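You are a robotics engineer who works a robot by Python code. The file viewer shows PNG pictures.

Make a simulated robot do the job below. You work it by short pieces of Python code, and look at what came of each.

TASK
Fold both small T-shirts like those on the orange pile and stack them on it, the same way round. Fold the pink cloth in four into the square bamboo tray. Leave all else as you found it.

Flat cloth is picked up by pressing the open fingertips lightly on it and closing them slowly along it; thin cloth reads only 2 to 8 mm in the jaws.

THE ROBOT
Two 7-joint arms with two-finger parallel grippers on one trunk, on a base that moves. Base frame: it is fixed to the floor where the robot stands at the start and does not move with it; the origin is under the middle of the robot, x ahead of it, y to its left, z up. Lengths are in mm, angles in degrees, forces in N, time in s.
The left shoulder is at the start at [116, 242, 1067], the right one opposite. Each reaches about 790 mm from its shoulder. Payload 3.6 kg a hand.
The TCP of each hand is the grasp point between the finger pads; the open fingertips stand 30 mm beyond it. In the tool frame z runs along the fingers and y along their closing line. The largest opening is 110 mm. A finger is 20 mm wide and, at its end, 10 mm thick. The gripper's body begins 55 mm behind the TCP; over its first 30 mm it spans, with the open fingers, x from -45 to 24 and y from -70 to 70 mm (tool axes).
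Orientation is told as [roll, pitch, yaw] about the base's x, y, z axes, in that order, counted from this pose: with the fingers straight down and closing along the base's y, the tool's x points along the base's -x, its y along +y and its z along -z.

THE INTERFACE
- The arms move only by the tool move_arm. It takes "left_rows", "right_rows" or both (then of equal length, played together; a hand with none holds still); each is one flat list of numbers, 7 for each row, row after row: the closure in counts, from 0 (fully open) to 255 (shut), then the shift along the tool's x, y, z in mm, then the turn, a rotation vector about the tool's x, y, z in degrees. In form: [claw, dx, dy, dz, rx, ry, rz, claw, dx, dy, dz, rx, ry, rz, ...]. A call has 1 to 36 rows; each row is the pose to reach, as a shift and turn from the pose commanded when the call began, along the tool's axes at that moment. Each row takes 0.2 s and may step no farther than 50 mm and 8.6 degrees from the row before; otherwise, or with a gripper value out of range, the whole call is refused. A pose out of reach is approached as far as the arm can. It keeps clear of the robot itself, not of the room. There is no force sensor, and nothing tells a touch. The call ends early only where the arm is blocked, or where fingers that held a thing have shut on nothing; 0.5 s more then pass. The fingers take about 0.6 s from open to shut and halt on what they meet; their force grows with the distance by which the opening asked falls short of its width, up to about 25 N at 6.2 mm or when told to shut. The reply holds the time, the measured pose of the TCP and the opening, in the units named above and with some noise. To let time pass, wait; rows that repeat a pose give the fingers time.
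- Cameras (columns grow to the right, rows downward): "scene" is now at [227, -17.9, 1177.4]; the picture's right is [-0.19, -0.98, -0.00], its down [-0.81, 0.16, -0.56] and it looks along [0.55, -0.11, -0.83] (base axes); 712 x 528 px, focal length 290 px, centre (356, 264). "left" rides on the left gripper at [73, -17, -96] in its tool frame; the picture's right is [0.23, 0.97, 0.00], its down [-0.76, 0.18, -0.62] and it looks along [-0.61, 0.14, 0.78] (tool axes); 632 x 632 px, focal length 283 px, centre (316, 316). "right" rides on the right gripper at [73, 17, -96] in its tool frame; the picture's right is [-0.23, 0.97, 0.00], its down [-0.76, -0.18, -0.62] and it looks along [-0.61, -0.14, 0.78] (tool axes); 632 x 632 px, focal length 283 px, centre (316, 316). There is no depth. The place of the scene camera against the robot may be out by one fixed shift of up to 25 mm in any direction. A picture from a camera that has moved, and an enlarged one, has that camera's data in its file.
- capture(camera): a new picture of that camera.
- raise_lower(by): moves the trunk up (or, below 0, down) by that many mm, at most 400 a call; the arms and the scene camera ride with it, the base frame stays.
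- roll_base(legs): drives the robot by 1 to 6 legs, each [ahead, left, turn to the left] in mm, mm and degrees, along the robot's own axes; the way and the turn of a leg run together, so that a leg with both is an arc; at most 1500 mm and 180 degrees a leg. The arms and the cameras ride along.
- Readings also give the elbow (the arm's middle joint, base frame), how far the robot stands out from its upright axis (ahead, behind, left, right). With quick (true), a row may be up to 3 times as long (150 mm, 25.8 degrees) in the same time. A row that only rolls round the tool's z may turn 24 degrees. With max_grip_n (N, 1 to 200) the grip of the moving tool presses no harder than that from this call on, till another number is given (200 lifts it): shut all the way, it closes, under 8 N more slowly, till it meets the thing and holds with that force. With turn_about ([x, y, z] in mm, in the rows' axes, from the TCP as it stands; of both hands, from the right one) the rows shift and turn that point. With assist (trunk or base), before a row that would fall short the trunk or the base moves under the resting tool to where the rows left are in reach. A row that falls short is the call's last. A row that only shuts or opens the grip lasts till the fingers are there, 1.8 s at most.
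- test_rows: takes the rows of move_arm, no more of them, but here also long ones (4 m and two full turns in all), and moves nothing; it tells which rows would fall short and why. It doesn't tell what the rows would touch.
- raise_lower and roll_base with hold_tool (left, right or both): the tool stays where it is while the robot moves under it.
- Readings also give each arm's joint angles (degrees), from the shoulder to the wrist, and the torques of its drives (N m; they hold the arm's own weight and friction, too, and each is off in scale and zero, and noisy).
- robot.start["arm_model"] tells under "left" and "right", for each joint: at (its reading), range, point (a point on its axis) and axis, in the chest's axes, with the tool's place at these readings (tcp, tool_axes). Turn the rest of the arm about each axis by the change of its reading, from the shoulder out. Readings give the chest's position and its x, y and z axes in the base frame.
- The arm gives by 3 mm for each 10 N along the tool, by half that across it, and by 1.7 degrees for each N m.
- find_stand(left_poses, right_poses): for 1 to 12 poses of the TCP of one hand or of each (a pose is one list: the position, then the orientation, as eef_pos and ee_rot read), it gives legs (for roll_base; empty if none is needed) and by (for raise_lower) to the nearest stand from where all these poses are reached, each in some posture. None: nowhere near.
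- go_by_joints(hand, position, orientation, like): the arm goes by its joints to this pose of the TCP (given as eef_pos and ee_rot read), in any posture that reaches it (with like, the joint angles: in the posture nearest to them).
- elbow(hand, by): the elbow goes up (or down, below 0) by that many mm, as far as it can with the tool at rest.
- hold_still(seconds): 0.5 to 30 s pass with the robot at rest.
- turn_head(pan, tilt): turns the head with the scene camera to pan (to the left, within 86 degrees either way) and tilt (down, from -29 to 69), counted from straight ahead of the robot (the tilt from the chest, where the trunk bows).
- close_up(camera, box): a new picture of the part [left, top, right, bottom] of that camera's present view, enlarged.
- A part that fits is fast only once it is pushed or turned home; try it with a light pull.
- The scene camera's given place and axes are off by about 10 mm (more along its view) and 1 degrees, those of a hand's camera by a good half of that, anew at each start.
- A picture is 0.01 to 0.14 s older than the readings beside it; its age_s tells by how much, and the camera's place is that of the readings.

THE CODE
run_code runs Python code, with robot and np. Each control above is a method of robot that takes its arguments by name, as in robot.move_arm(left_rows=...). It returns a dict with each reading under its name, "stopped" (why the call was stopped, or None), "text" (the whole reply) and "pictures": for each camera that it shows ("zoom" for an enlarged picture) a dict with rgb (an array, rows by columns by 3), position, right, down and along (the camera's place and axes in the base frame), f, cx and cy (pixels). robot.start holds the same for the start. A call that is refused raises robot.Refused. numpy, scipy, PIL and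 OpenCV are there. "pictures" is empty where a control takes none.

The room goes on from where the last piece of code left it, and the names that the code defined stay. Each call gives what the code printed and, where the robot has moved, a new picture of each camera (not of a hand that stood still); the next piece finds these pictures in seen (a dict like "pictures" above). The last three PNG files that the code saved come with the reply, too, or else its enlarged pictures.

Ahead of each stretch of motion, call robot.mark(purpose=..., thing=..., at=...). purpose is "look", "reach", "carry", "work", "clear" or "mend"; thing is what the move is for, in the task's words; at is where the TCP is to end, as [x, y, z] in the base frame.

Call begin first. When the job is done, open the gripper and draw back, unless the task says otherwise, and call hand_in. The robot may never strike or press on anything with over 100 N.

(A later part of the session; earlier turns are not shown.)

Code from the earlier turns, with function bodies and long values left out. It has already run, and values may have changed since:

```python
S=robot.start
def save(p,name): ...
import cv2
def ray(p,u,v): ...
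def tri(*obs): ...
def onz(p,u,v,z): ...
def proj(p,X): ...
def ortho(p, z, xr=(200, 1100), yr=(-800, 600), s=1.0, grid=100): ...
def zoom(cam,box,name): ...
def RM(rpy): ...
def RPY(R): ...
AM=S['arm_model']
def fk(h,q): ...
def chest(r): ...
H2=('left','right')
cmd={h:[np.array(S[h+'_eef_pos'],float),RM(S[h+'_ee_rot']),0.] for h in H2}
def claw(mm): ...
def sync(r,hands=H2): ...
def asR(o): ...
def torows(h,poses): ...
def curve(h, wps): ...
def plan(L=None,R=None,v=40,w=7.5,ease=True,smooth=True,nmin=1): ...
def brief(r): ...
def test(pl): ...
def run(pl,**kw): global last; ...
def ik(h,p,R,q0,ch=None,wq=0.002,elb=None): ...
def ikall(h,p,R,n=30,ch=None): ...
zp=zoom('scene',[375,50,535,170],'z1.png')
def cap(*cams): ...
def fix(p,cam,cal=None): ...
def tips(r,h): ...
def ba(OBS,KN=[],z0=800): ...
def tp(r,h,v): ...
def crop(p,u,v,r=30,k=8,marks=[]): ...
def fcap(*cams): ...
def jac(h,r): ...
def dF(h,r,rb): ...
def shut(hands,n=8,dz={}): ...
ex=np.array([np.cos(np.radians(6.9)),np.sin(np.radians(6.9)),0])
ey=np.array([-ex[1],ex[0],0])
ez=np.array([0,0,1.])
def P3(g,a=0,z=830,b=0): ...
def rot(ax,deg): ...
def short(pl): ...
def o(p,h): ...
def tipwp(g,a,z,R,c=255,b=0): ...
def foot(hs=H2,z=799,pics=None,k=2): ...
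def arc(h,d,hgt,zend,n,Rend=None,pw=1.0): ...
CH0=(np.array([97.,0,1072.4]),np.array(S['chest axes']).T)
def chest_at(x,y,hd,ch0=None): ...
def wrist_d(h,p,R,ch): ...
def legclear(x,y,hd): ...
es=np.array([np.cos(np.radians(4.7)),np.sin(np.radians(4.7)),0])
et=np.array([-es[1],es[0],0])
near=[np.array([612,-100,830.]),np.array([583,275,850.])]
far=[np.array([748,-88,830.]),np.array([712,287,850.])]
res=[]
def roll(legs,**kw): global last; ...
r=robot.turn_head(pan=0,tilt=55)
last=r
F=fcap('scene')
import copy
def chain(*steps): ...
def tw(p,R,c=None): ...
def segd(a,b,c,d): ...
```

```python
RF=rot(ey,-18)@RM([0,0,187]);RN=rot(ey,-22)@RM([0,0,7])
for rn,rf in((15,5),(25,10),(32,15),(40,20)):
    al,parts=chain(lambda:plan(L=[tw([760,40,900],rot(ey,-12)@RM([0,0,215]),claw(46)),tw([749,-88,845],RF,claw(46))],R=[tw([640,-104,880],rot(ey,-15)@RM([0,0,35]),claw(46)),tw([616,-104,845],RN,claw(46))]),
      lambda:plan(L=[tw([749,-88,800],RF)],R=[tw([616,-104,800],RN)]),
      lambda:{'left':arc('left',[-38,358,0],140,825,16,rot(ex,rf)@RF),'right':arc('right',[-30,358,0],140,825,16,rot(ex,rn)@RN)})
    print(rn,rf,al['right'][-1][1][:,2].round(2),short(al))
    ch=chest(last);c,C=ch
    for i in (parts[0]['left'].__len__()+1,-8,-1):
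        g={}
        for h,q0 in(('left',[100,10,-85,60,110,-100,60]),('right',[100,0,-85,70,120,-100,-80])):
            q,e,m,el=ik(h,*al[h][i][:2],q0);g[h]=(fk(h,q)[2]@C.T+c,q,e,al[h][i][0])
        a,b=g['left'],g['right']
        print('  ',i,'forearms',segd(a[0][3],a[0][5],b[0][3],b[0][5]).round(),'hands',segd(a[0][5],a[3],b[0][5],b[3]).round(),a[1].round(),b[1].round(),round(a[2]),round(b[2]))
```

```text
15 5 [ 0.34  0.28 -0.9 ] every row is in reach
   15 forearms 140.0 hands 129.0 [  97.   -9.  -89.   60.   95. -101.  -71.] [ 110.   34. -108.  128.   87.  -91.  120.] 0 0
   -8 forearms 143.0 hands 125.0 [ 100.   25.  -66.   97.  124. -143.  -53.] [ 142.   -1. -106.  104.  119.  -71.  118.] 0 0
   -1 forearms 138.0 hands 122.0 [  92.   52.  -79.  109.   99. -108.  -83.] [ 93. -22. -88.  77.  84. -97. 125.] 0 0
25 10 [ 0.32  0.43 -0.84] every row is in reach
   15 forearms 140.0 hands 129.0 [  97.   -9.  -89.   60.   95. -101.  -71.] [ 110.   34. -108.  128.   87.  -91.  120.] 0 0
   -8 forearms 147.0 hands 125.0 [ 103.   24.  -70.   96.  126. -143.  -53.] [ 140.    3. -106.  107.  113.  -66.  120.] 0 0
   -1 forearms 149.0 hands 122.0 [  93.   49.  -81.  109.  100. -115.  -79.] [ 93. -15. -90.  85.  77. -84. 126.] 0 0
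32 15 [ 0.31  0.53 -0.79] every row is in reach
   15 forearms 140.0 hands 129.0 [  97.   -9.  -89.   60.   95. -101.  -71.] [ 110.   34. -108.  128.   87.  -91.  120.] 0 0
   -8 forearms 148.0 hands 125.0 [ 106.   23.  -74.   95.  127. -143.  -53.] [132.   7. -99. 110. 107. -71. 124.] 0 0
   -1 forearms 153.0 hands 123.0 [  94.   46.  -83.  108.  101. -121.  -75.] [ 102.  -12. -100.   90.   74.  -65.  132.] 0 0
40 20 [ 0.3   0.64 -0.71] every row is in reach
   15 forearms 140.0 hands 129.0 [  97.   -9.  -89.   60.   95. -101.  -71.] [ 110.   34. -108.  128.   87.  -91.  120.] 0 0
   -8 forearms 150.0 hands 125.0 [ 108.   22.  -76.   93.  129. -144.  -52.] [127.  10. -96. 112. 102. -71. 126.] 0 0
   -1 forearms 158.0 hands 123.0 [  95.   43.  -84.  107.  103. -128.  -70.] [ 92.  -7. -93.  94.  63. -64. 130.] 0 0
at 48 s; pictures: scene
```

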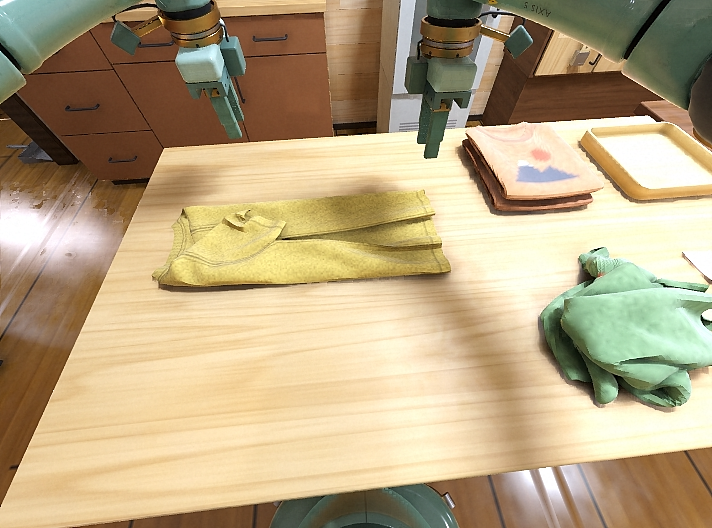

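```python
for pf,pn in((-8,-14),(-12,-17),(-18,-22)):
    RF=rot(ey,pf)@RM([0,0,187]);RN=rot(ey,pn)@RM([0,0,7])
    al,parts=chain(lambda:plan(L=[tw([770,30,885],rot(ey,pf*.7)@RM([0,0,215]),claw(46)),tw([749,-88,840],RF,claw(46))],R=[tw([640,-104,870],rot(ey,pn*.7)@RM([0,0,35]),claw(46)),tw([616,-104,840],RN,claw(46))]),
      lambda:plan(L=[tw([749,-88,800],RF)],R=[tw([616,-104,800],RN)]),
      lambda:{'left':arc('left',[-38,365,0],140,825,16,rot(ex,5)@RF),'right':arc('right',[-30,365,0],140,825,16,rot(ex,22)@RN)})
    t=short(al);print(pf,pn,t)
    if 'every row' in t: break
def foot(hs=H2,z=799,pics=None,k=2):
    B=pics or fcap(*hs)
    for h in hs:
        im=B[h]['rgb'].copy()
        t0=tp(last,h,[0,0,30])
        for s in(1,-1):
            q=[]
            for x,y in((10,0),(-10,0),(-10,10),(10,10)):
                X=tp(last,h,[x,s*(last[h+'_opening']/2+y),30]);X[2]=z;q.append(proj(B[h],X))
            cv2.polylines(im,[np.round(q).astype(np.int32)],True,(255,0,0),1)
        save(cv2.resize(im[60:400,100:530],None,fx=k,fy=k,interpolation=cv2.INTER_CUBIC),f'z_{h}.png')
    return B
robot.mark(purpose='reach',thing='yellow T-shirt',at=[749,-88,830])
rb=run(parts[0]);B=foot(z=802)
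```

```text
-8 -14 every row is in reach
t=51.3 | left [744.7, -88.7, 869.9] [0.1, 7.9, -173.0] open 46.4 err [-0.2 -0.2  0.2]| right [608.5, -105.1, 869.4] [-0.2, -14.2, 7.2] open 45.2 err [-0.3 -0.2  0.3]
at 51 s; pictures: scene, right, left, z_left.png, z_right.png
```

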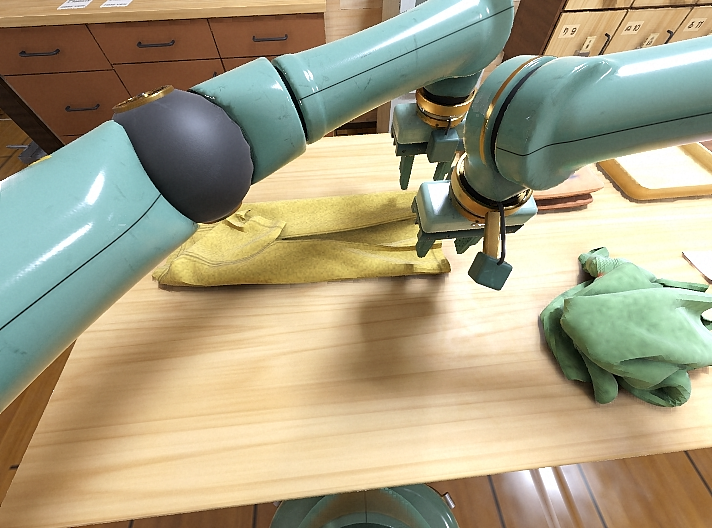

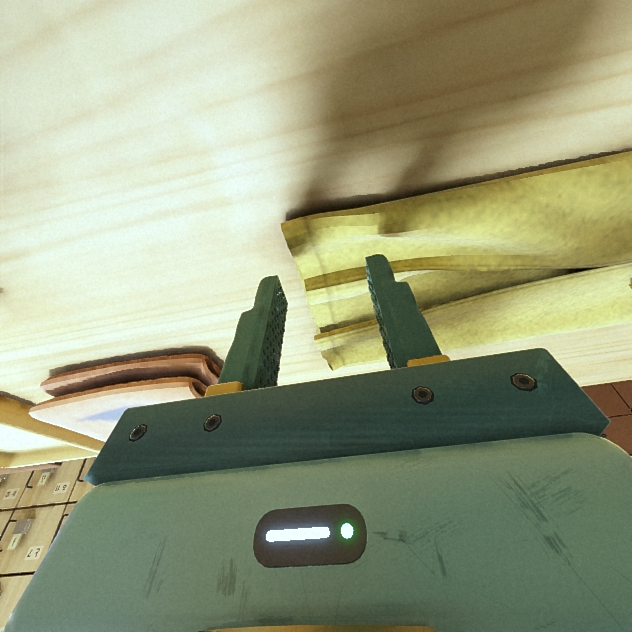

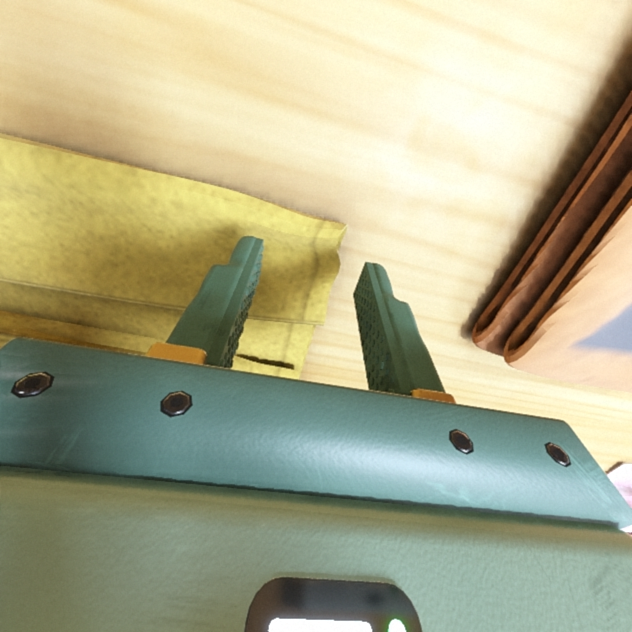

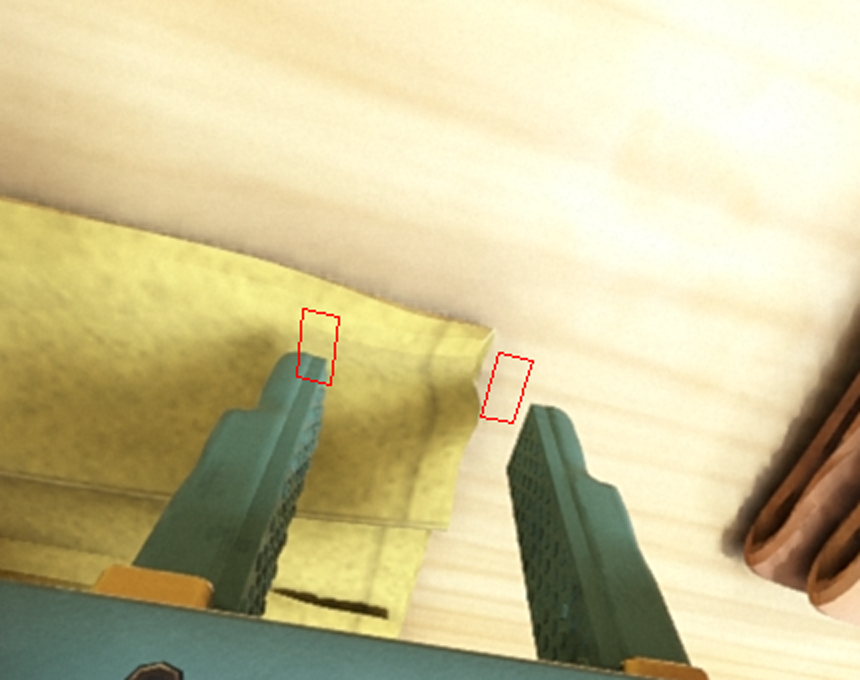

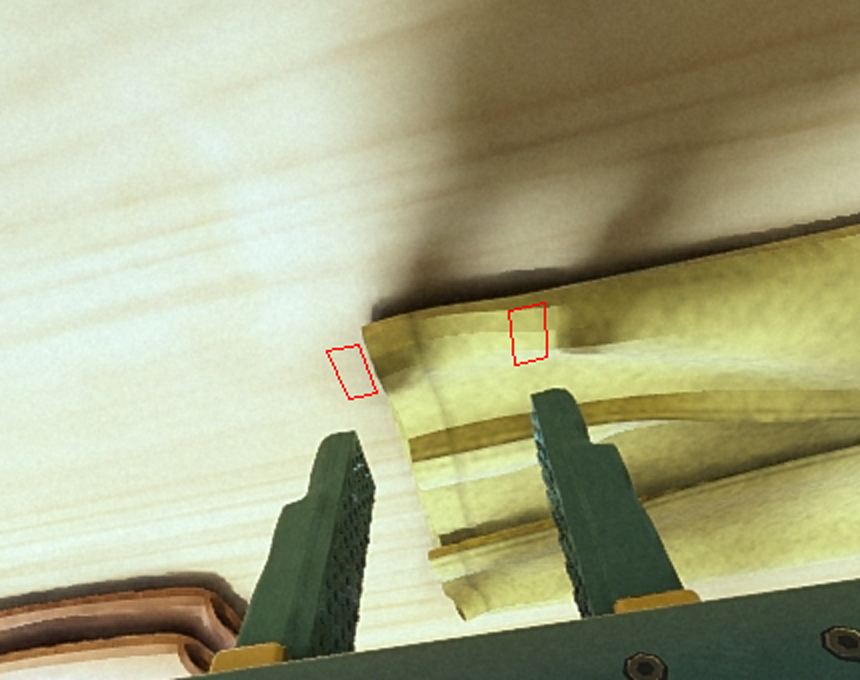

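```python
tL=np.array([749,-91,799.]);tR=np.array([619,-107,801.5])
r=run(plan(L=[tw(tL,RF)],R=[tw(tR,RN)],v=14))
r=run(plan(L=[tw(tL+15*ey,RF,255)],R=[tw(tR+15*ey,RN,255)],nmin=8,ease=False))
zoom('right',[230,170,410,350],'z1.png');zoom('left',[230,160,410,340],'z2.png')
```

```text
t=52.4 | left [743.9, -91.2, 833.1] [-0.3, 8.2, -173.1] open 46.7 err [-1.   0.3  4.4]| right [611.0, -107.1, 833.4] [0.0, -14.3, 7.2] open 45.2 err [-0.8  0.8  2.8] 
t=54.5 | left [741.5, -78.7, 832.9] [0.1, 8.4, -173.3] open 4.9 err [-1.6 -2.1  4.2]| right [609.1, -94.1, 833.9] [-0.2, -14.4, 6.9] open 4.9 err [-0.9 -1.1  3.3]
at 54 s; pictures: scene, right, left, z1.png, z2.png
```

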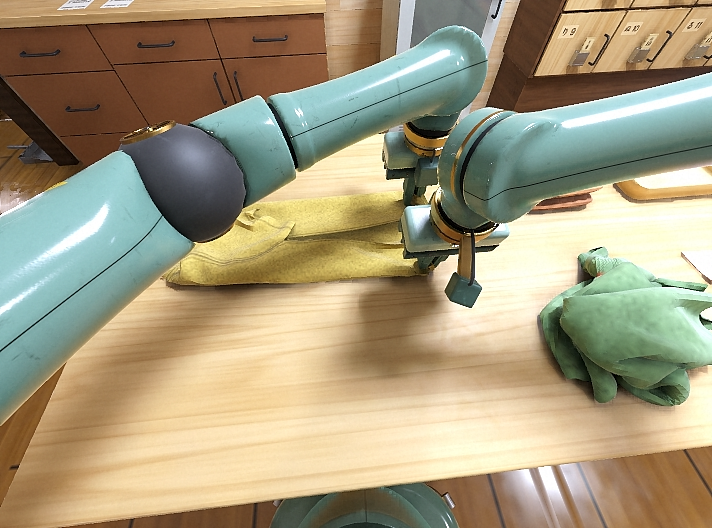

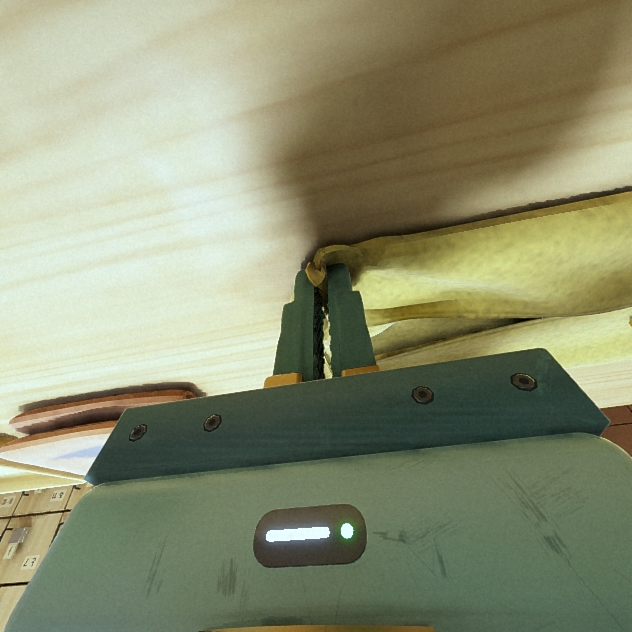

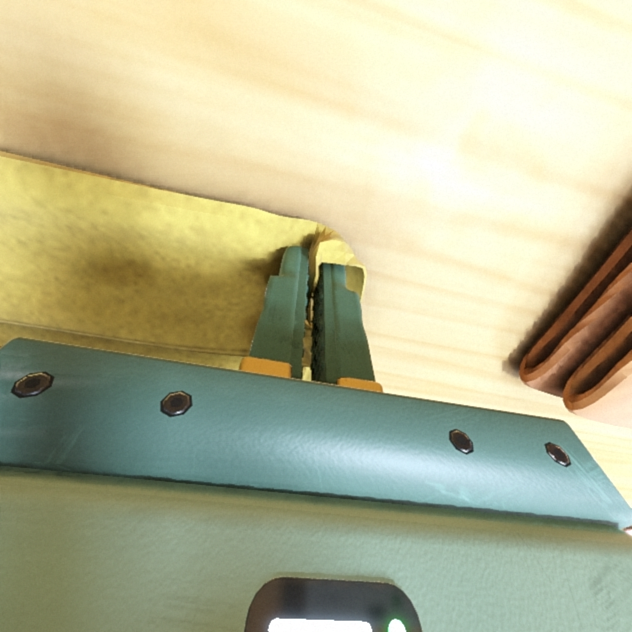

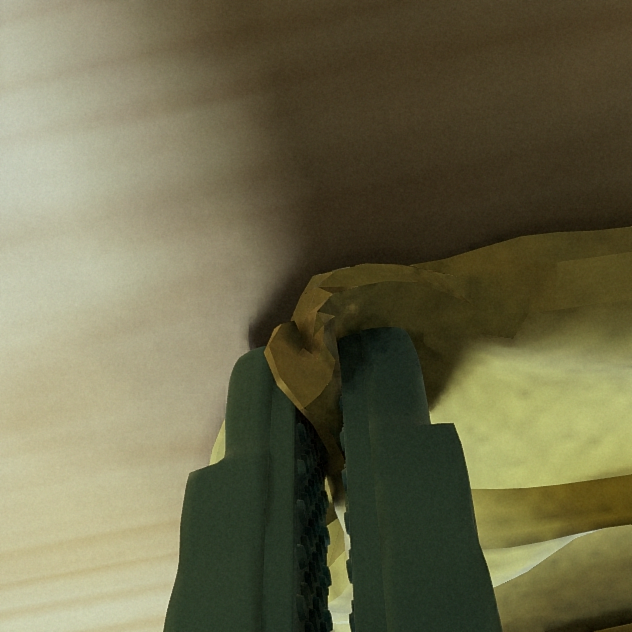

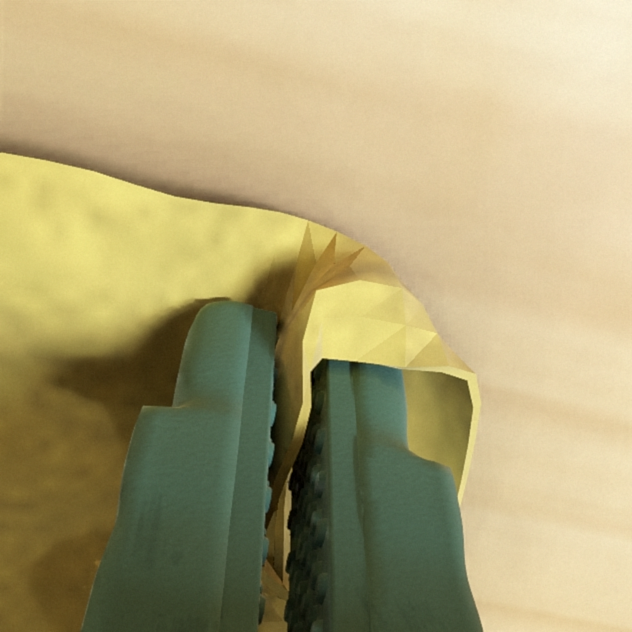

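```python
pl={'left':arc('left',[-34,360,0],150,822,20,rot(ex,3)@RF),'right':arc('right',[-32,360,0],150,824,20,rot(ex,20)@RN)}
t=short(pl);print(t)
robot.mark(purpose='work',thing='yellow T-shirt',at=pl['left'][-1][0].round().tolist())
if 'every row' in t:
    r=run(pl)
```

```text
every row is in reach
t=59.2 | left [708.3, 282.4, 852.1] [-3.0, 8.1, -173.3] open 4.6 err [-0.9  0.6  0.4]| right [578.4, 257.5, 851.6] [20.6, -13.2, 2.1] open 4.6 err [-0.8  0.4  0.2]
at 59 s; pictures: scene, right, left
```

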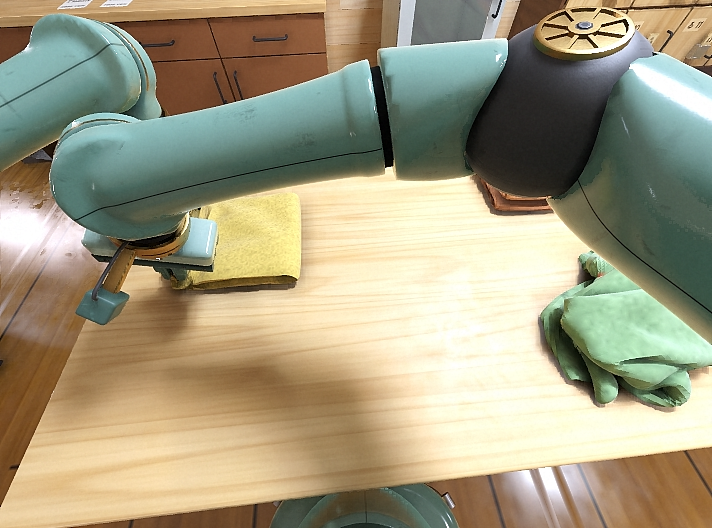

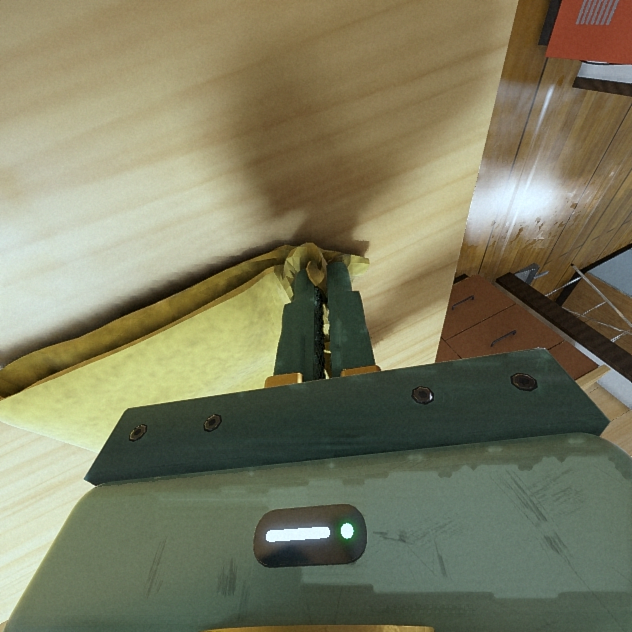

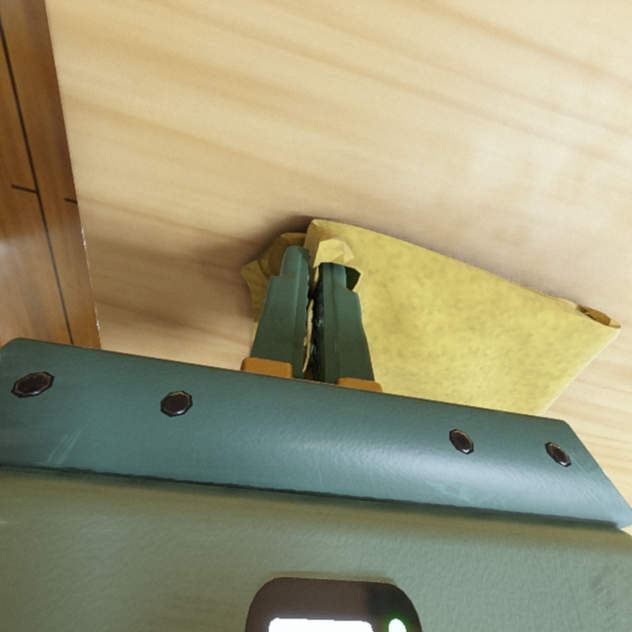

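```python
pl={}
for h in H2:
    p,R,c=cmd[h]
    pl[h]=[(p+6*ey+ez,R,claw(14)),(p+13*ey+3*ez,R,claw(26)),(p+17*ey+8*ez,R,claw(26)),(p+22*ey+20*ez,R,claw(26)),(p+25*ey+40*ez,R,claw(26)),(p+20*ey+70*ez,R,claw(28))]
t=short(pl);print(t)
robot.mark(purpose='clear',thing='yellow T-shirt',at=pl['left'][-1][0].round().tolist())
if 'every row' in t:
    r=run(pl)
```

```text
right hand would fall short: row 2, 3, 4, 5, 6 (row 2: joint 2 at its end (1 is at the shoulder); short by 4.0 mm and 0.0 degrees; no clear posture reaches the last pose from here; it does with the base 71.0 mm ahead and 71.0 to the left; it does with the tool turned by [9.0, 10.0, 6.0] degrees about the base axes
at 59 s; pictures: scene
```

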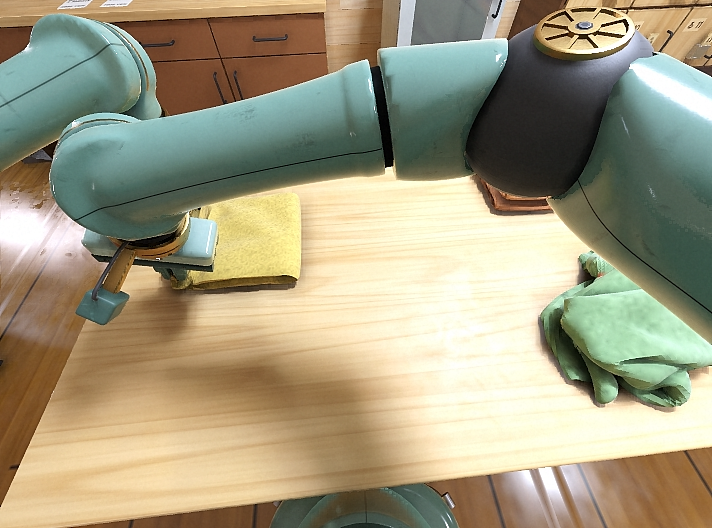

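```python
pl={}
for h,k in(('left',0),('right',1)):
    p,R,c=cmd[h];t0=p+30*R[:,2]
    pl[h]=[tw(t0+b*ey+z*ez,rot(ex,k*a)@R,claw(op)) for b,z,a,op in((6,1,3,14),(13,3,6,26),(17,8,8,26),(21,20,10,26),(22,40,10,26),(10,65,8,28))]
def first(): return pl
RF2=rot(ex,0)@RM([0,0,185]);RN2=rot(ey,-10)@RM([0,0,5])
al,parts=chain(first,lambda:plan(L=[tw([735,150,880],RF2,claw(42))],R=[tw([612,140,880],RN2,claw(42))],ease=False,v=35))
t=short(al);print(t)
robot.mark(purpose='clear',thing='yellow T-shirt',at=al['left'][-1][0].round().tolist())
if 'every row' in t:
    r=run(al)
```

```text
every row is in reach
t=62.1 | left [734.8, 149.7, 910.3] [0.0, 0.2, -175.0] open 42.6 err [-0.2 -0.3  0.3]| right [606.5, 139.1, 909.3] [0.1, -10.0, 5.2] open 42.6 err [-0.3 -0.3 -0.2]
at 62 s; pictures: scene, right, left
```

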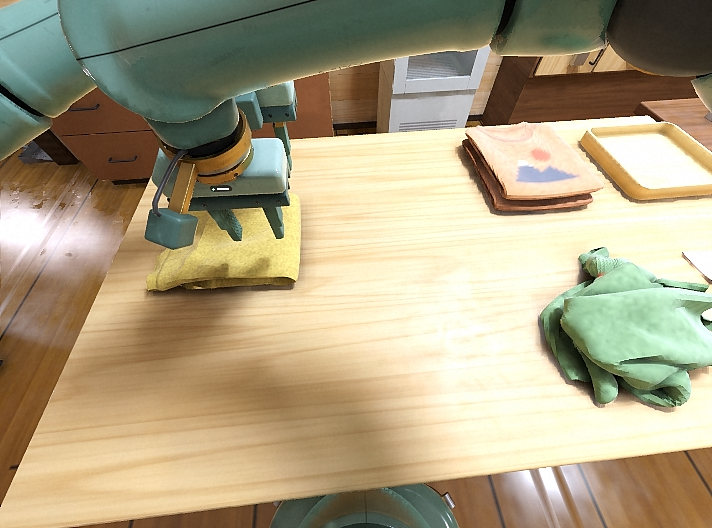

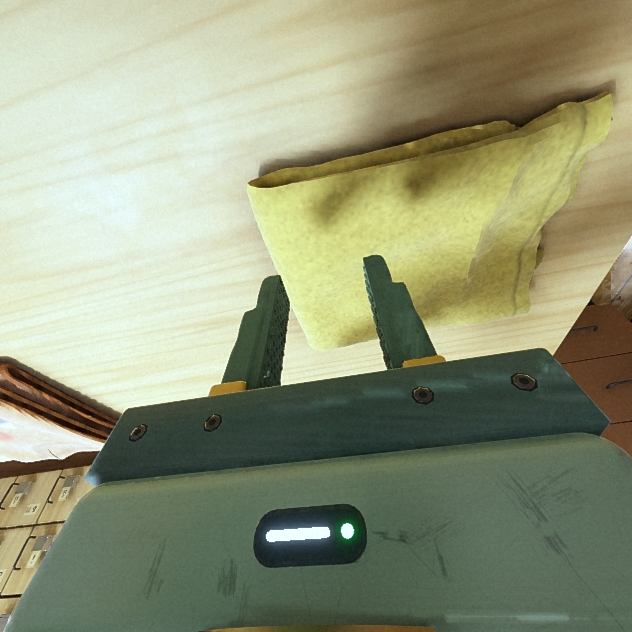

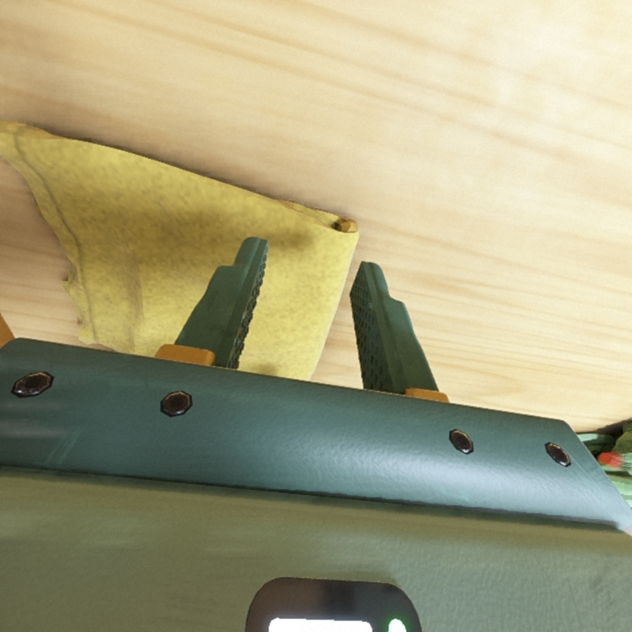

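```python
B=fcap()
ims=[ortho(B[c],813,xr=(500,820),yr=(50,400),s=1.3,grid=50) for c in('scene','right','left')]
save(np.hstack(ims),'o.png')
print(tri((B['right'],248,184),(B['scene'],299,281)),tri((B['left'],358,234),(B['scene'],299,195)),tri((B['right'],611,95),(B['scene'],147,290)),tri((B['right'],313,349),(B['left'],358,234)))
zoom('right',[230,60,632,380],'z1.png');zoom('scene',[120,170,320,310],'z2.png')
```

```text
(array([582.2,  99.1, 804.3]), [4.7, 4.7]) (array([738.1, 118. , 821.8]), [0.1, 0.1]) (array([587.5, 362.6, 747.1]), [2.9, 2.9]) (array([741.8, 119.6, 832.4]), [1.2, 1.2])
at 62 s; pictures: o.png, z1.png, z2.png
```

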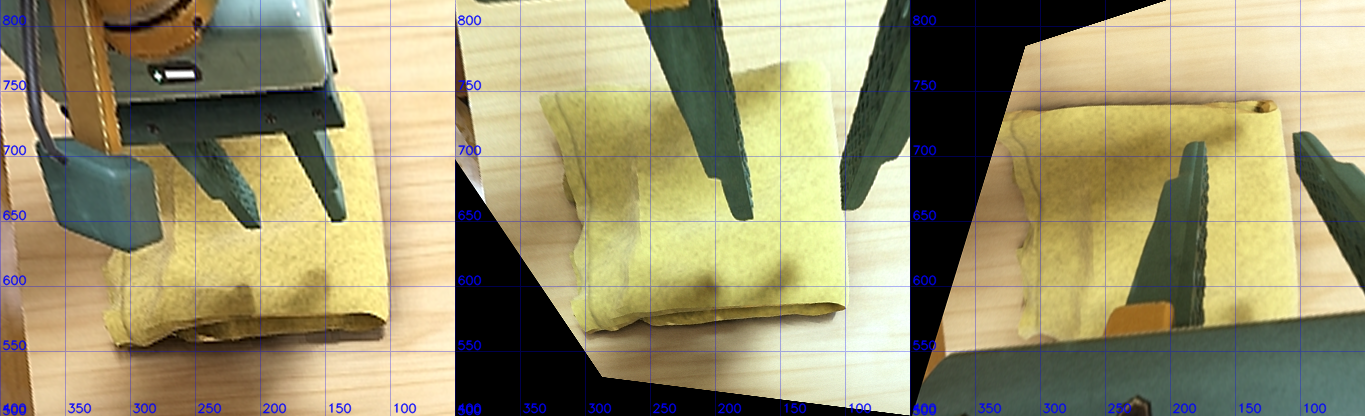

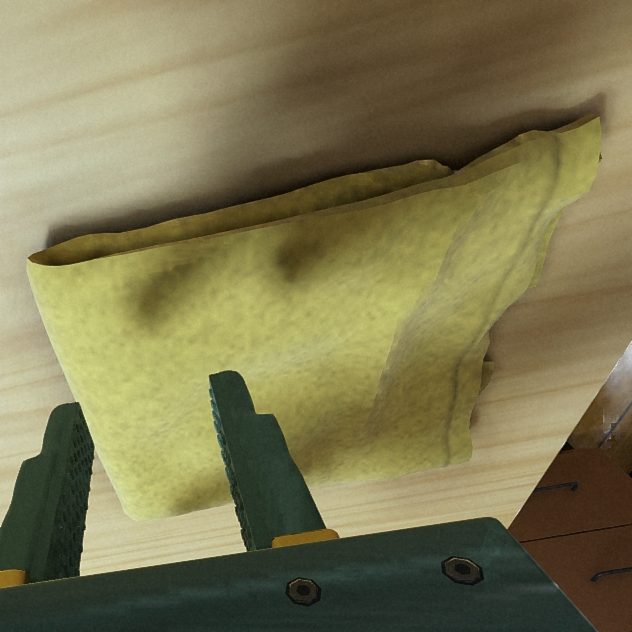

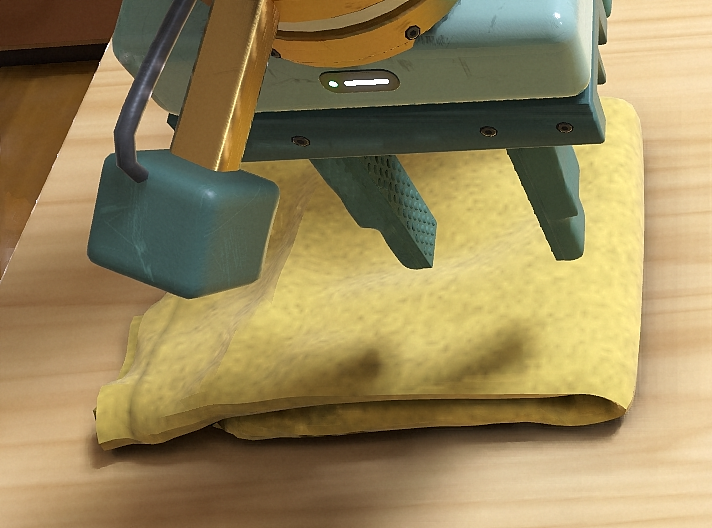

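```python
f_=np.array([np.cos(np.radians(5.8)),np.sin(np.radians(5.8)),0]);g_=np.array([-f_[1],f_[0],0])
RF3=rot(f_,7)@rot(g_,3)@RM([0,0,185.8]);RN3=rot(f_,7)@rot(g_,-5)@RM([0,0,5.8])
tL=np.array([721,115,798.5])+15*g_;tR=np.array([600,103,800.5])+15*g_
def pair(c,ang,pit,half=61,spl=4):
    # two hands that hold one edge; c centre of the tips, ang turn about z from the pick-up, pit lean of the fingers
    Z=rot(ez,ang);a=Z@f_
    return (tw(np.array(c)+half*a,Z@rot(f_,pit)@rot(g_,spl-1)@RM([0,0,185.8]),255),tw(np.array(c)-half*a,Z@rot(f_,pit)@rot(g_,-spl-1)@RM([0,0,5.8]),255))
def pairplan(ws,**kw):
    W=[pair(*w) for w in ws];return plan(L=[w[0] for w in W],R=[w[1] for w in W],**kw)
c0=(tL+tR)/2+14*g_
lift=[(c0+[0,35,70],0,0),(c0+[0,75,170],5,-3),([680,170,1045],25,-12),([715,90,1068],58,-28),([760,0,1070],91,-45)]
al,parts=chain(lambda:plan(L=[tw(tL+40*ez,RF3),tw(tL,RF3)],R=[tw(tR+40*ez,RN3),tw(tR,RN3)],v=18),
   lambda:plan(L=[tw(tL+14*g_,RF3,255)],R=[tw(tR+14*g_,RN3,255)],nmin=8,ease=False),
   lambda:pairplan(lift,v=30,w=6))
print(short(al),al['left'][-1][1].round(2),al['right'][-1][1].round(2))
```

```text
right hand would fall short: row 19, 20, 21, 22 (row 19: joint 2 at its end (1 is at the shoulder); short by 19.0 mm and 1.0 degrees; another posture of the arm reaches the last pose [[-0.08  0.7   0.71]
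 [ 1.    0.08  0.03]
 [-0.04  0.71 -0.71]] [[ 0.18 -0.7   0.69]
 [-0.98 -0.08  0.17]
 [-0.06 -0.71 -0.7 ]]
at 62 s; pictures: scene
```

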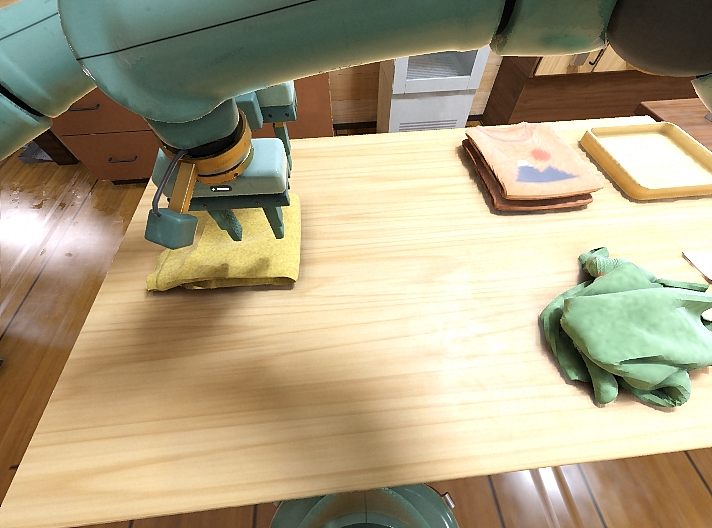

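```python
lift=[(c0+[0,20,70],0,4),(c0+[5,35,170],8,0),([690,125,1045],30,-10),([725,65,1068],60,-28),([760,0,1070],91,-45)]
al,parts=chain(lambda:plan(L=[tw(tL+40*ez,RF3),tw(tL,RF3)],R=[tw(tR+40*ez,RN3),tw(tR,RN3)],v=18),
   lambda:plan(L=[tw(tL+14*g_,RF3,255)],R=[tw(tR+14*g_,RN3,255)],nmin=8,ease=False),
   lambda:pairplan(lift,v=30,w=6))
t=short(al);print(t)
if 'every row' in t:
    robot.mark(purpose='reach',thing='yellow T-shirt',at=tL.round().tolist())
    r=run(parts[0]);B=foot(z=803)
```

```text
every row is in reach
t=63.8 | left [720.9, 125.7, 832.3] [-7.5, -3.0, -173.7] open 42.6 err [-0.5 -0.7  4.1]| right [595.1, 113.7, 833.5] [7.4, -5.1, 5.1] open 41.8 err [-1.2 -0.3  3.3]
at 64 s; pictures: scene, right, left, z_left.png, z_right.png
```

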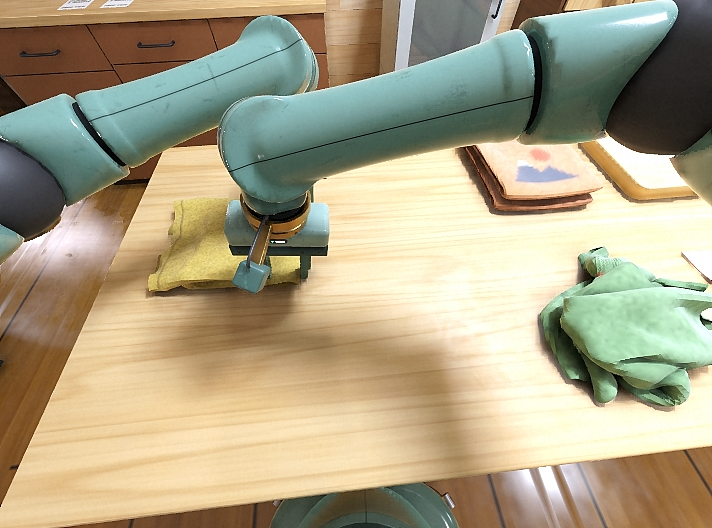

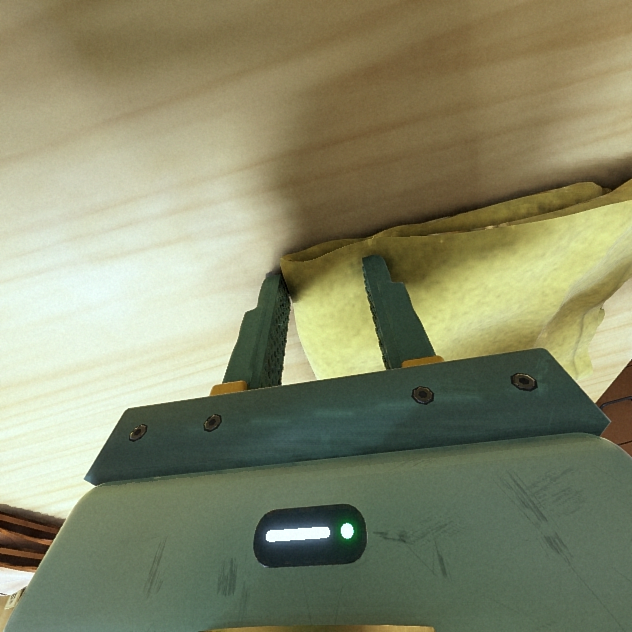

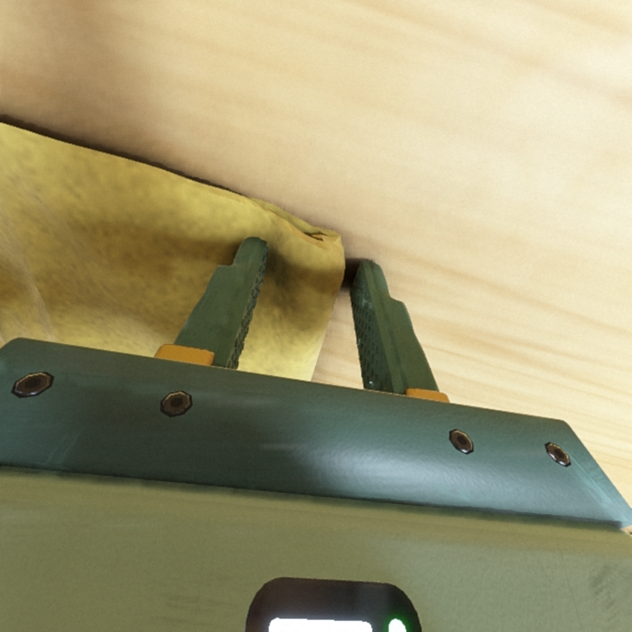

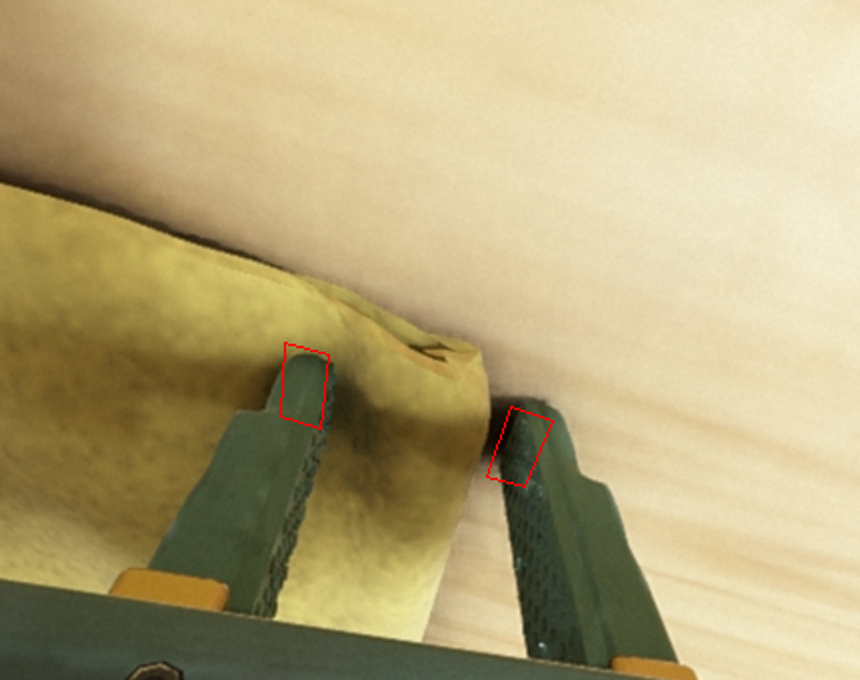

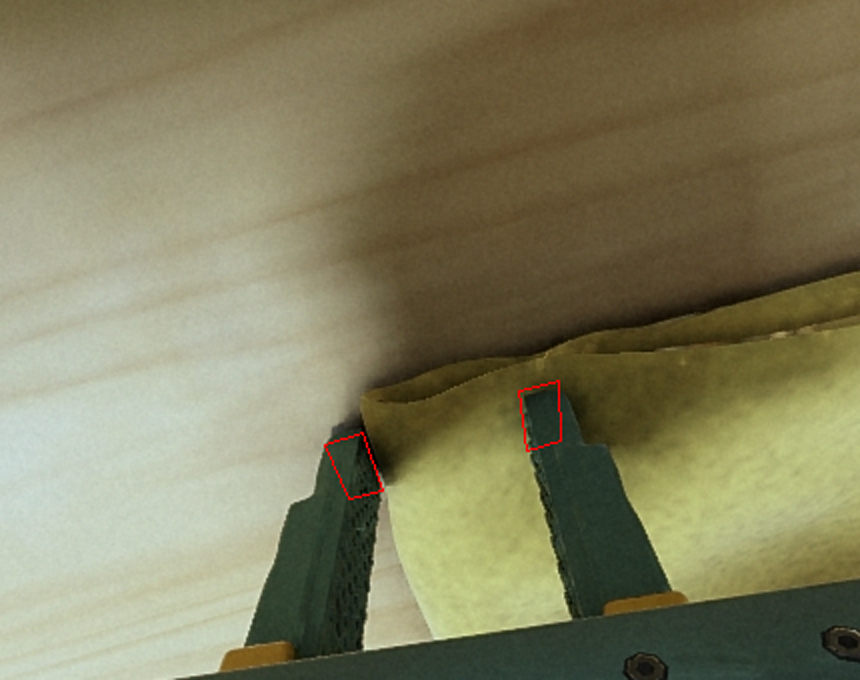

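```python
r=run(parts[1]);zoom('right',[230,170,410,350],'z1.png');zoom('left',[230,160,410,340],'z2.png')
```

```text
t=66.0 | left [718.9, 137.5, 834.2] [-6.9, -2.7, -173.7] open 8.0 err [-1.1 -2.9  6. ]| right [594.4, 126.4, 835.3] [7.4, -5.2, 5.2] open 9.1 err [-0.4 -1.6  5.1]
at 66 s; pictures: scene, right, left, z1.png, z2.png
```

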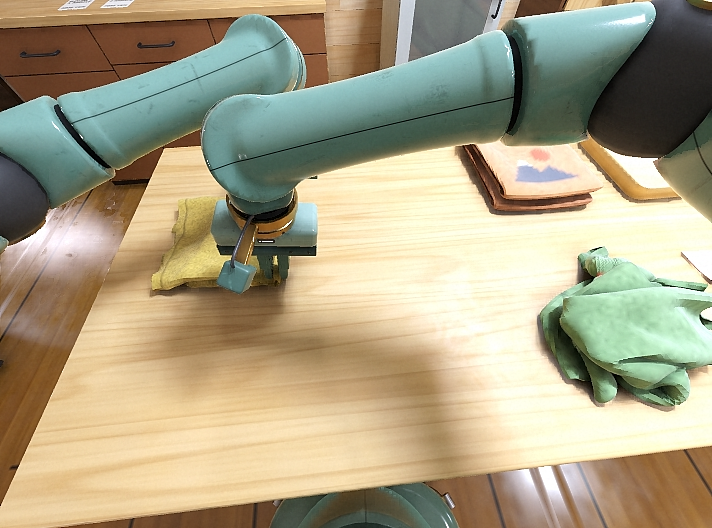

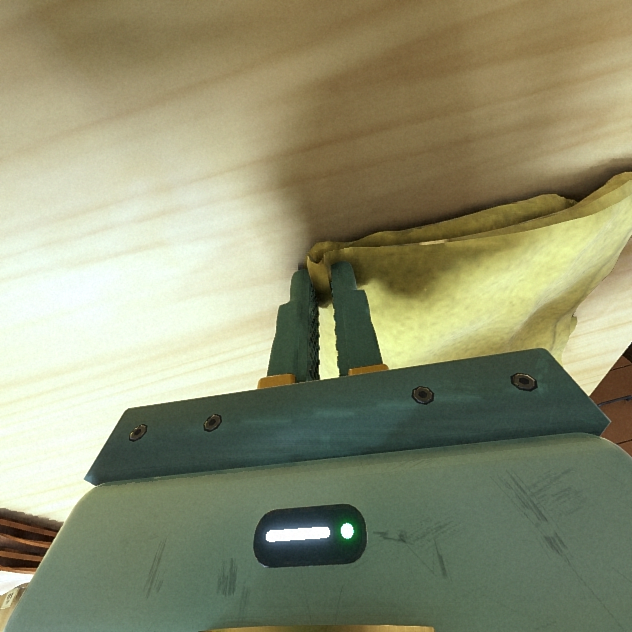

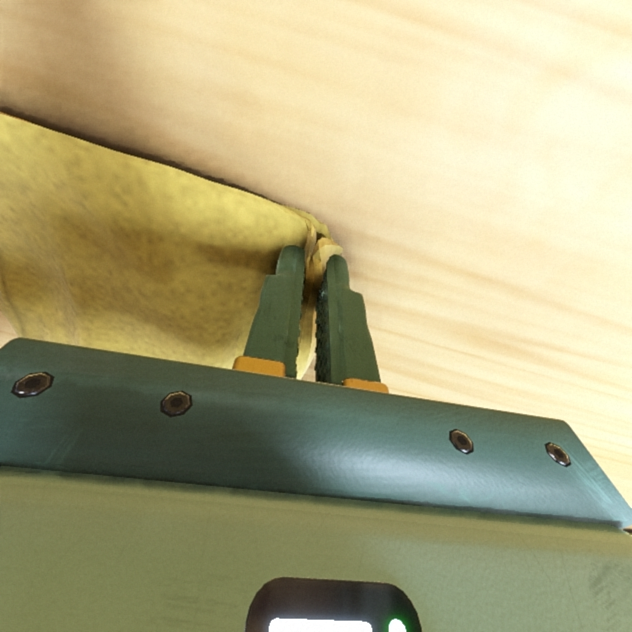

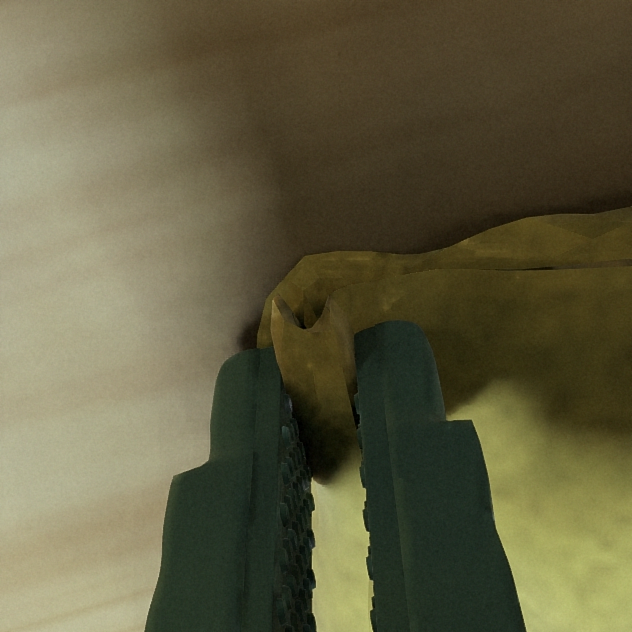

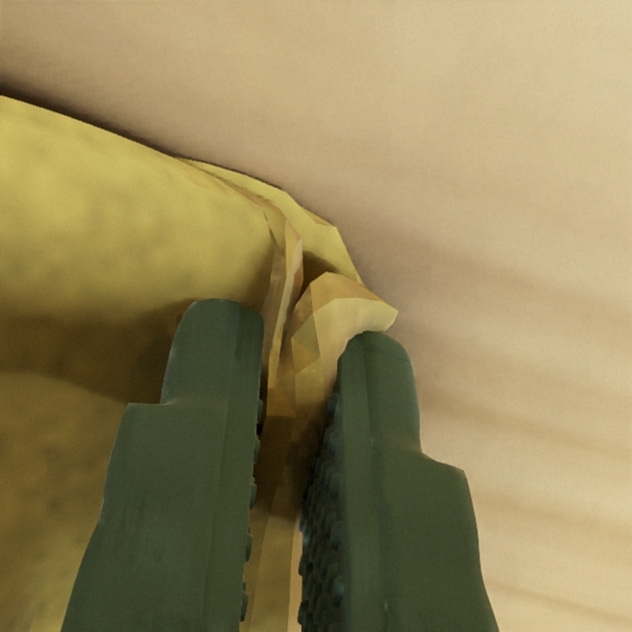

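```python
robot.mark(purpose='carry',thing='yellow T-shirt',at=[760,-310,1080])
pl=pairplan(lift,v=26,w=5.5);t=short(pl);print(t,len(pl['left']))
if 'every row' in t: r=run(pl);print(r['left_joint angles'],r['right_joint angles'])
```

```text
every row is in reach 25
t=71.7 | left [730.9, 59.4, 1091.3] [45.1, -2.3, -85.4] open 7.2 err [-0.7 -0.2  0.1]| right [745.9, -66.2, 1091.8] [-45.4, -3.6, 100.0] open 8.4 err [-0.6 -0.5  0.7] 
[131.6, 22.2, -91.5, 102.2, 103.7, -105.2, 29.1] [103.3, 21.8, -57.1, 102.9, 95.4, -121.9, 10.1]
at 72 s; pictures: scene, right, left
```

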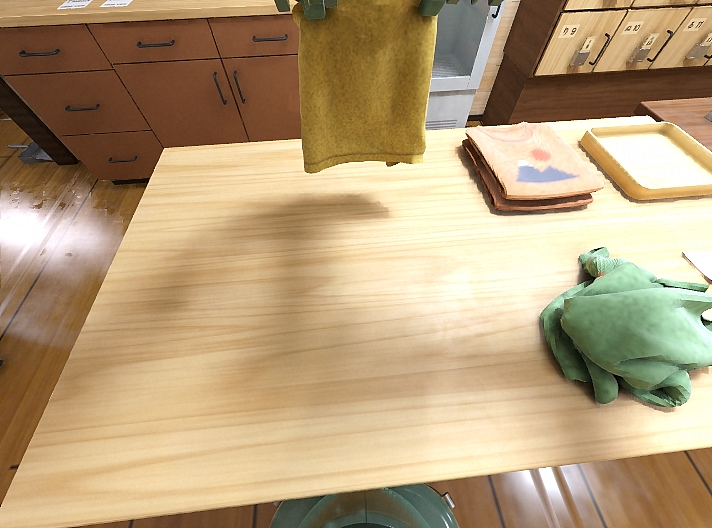

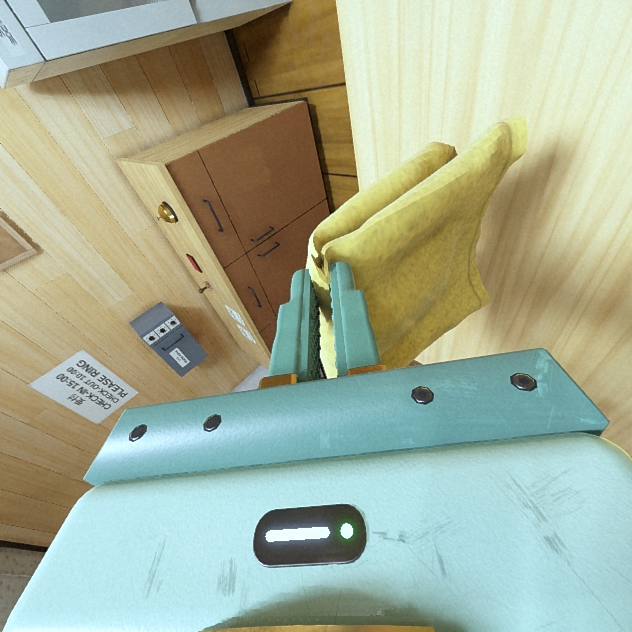

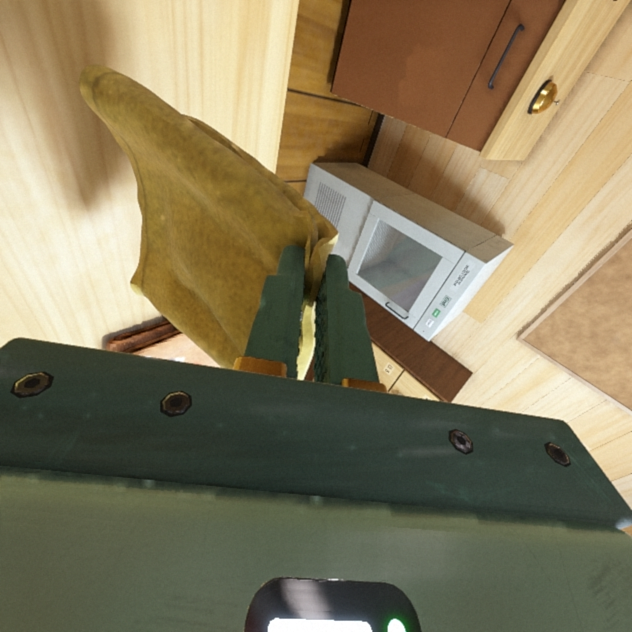

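```python
B=fcap()
print(tri((B['scene'],305,172),(B['left'],84,74),(B['right'],488,303)),tri((B['scene'],423,162),(B['left'],132,285),(B['right'],527,120)))
zq=fix(zoom('scene',[450,105,620,230],'z1.png'),'scene')
zz=fix(zp,'scene')
```

```text
(array([716.5,  90.5, 884.3]), [5.3, 1.9, 4.4]) (array([739.8, -81.3, 882.2]), [5.8, 7.1, 2.2])
at 73 s; pictures: z1.png
```

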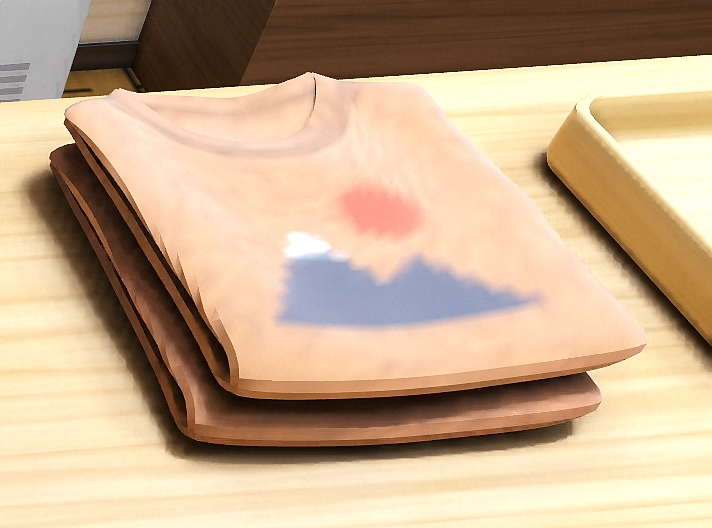

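```python
for nm,a,b in(('nl',(222,357),(238,380)),('nr',(558,293),(646,344)),('fr',(370,114),(420,86)),('fl',(65,160),(66,114)),('cl',(108,143),(120,89)),('cr',(279,114),(313,73)),('low nl',(197,410),(193,430))):
    print(nm,tri((zz,*a),(zq,*b)),onz(zq,*b,830).round())
x,y,hd=last['robot x, y, heading']
def leg_to(X,Y,HD):
    x,y,hd=last['robot x, y, heading'];d=rot(ez,-hd)@np.array([X-x,Y-y,0]);return [float(round(d[0])),float(round(d[1])),float(round(HD-hd,1))]
print(leg_to(175,-385,7.5),legclear(175,-385,7.5),333+.112*385-175)
```

```text
nl (array([ 724.9, -226.2,  836.1]), [1.3, 1.3]) [ 733. -232.  830.]
nr (array([ 752.8, -398.9,  831.4]), [1.0, 1.0]) [ 755. -402.  830.]
fr (array([ 949.4, -381.4,  824.2]), [0.6, 0.6]) [ 941. -376.  830.]
fl (array([ 909. , -196.3,  834.3]), [0.4, 0.4]) [ 916. -199.  830.]
cl (array([ 941.6, -229.8,  826.3]), [1.4, 1.4]) [ 937. -229.  830.]
cr (array([ 967.2, -335.6,  820.4]), [0.8, 0.8]) [ 952. -327.  830.]
low nl (array([ 721.4, -217.5,  812.8]), [0.8, 0.8]) [ 705. -208.  830.]
[39.0, -386.0, 7.6] 98.96953202617298 201.12
at 73 s; pictures: none, as the robot has not moved
```

```python
robot.mark(purpose='carry',thing='yellow T-shirt',at=[775,-312,1090])
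r=roll([leg_to(180,-392,8)])
B=fcap()
print(tp(last,'left',[0,0,30]),tp(last,'right',[0,0,30]))
```

```text
t=75.6 | left [789.1, -256.9, 1091.3] [45.1, -2.3, -78.2] open 7.2 err [0. 0. 0.]| right [819.9, -379.2, 1091.5] [-45.1, -3.3, 107.8] open 8.4 err [0. 0. 0.] 
[208.0, -394.0, 7.6] [303.0, -379.8, 1072.4] [640.0, 280.0, 390.0, 410.0]
[ 810.07491128 -253.38629647 1070.14091249] [ 839.76029761 -371.54328433 1070.35896681]
at 76 s; pictures: scene, right, left
```

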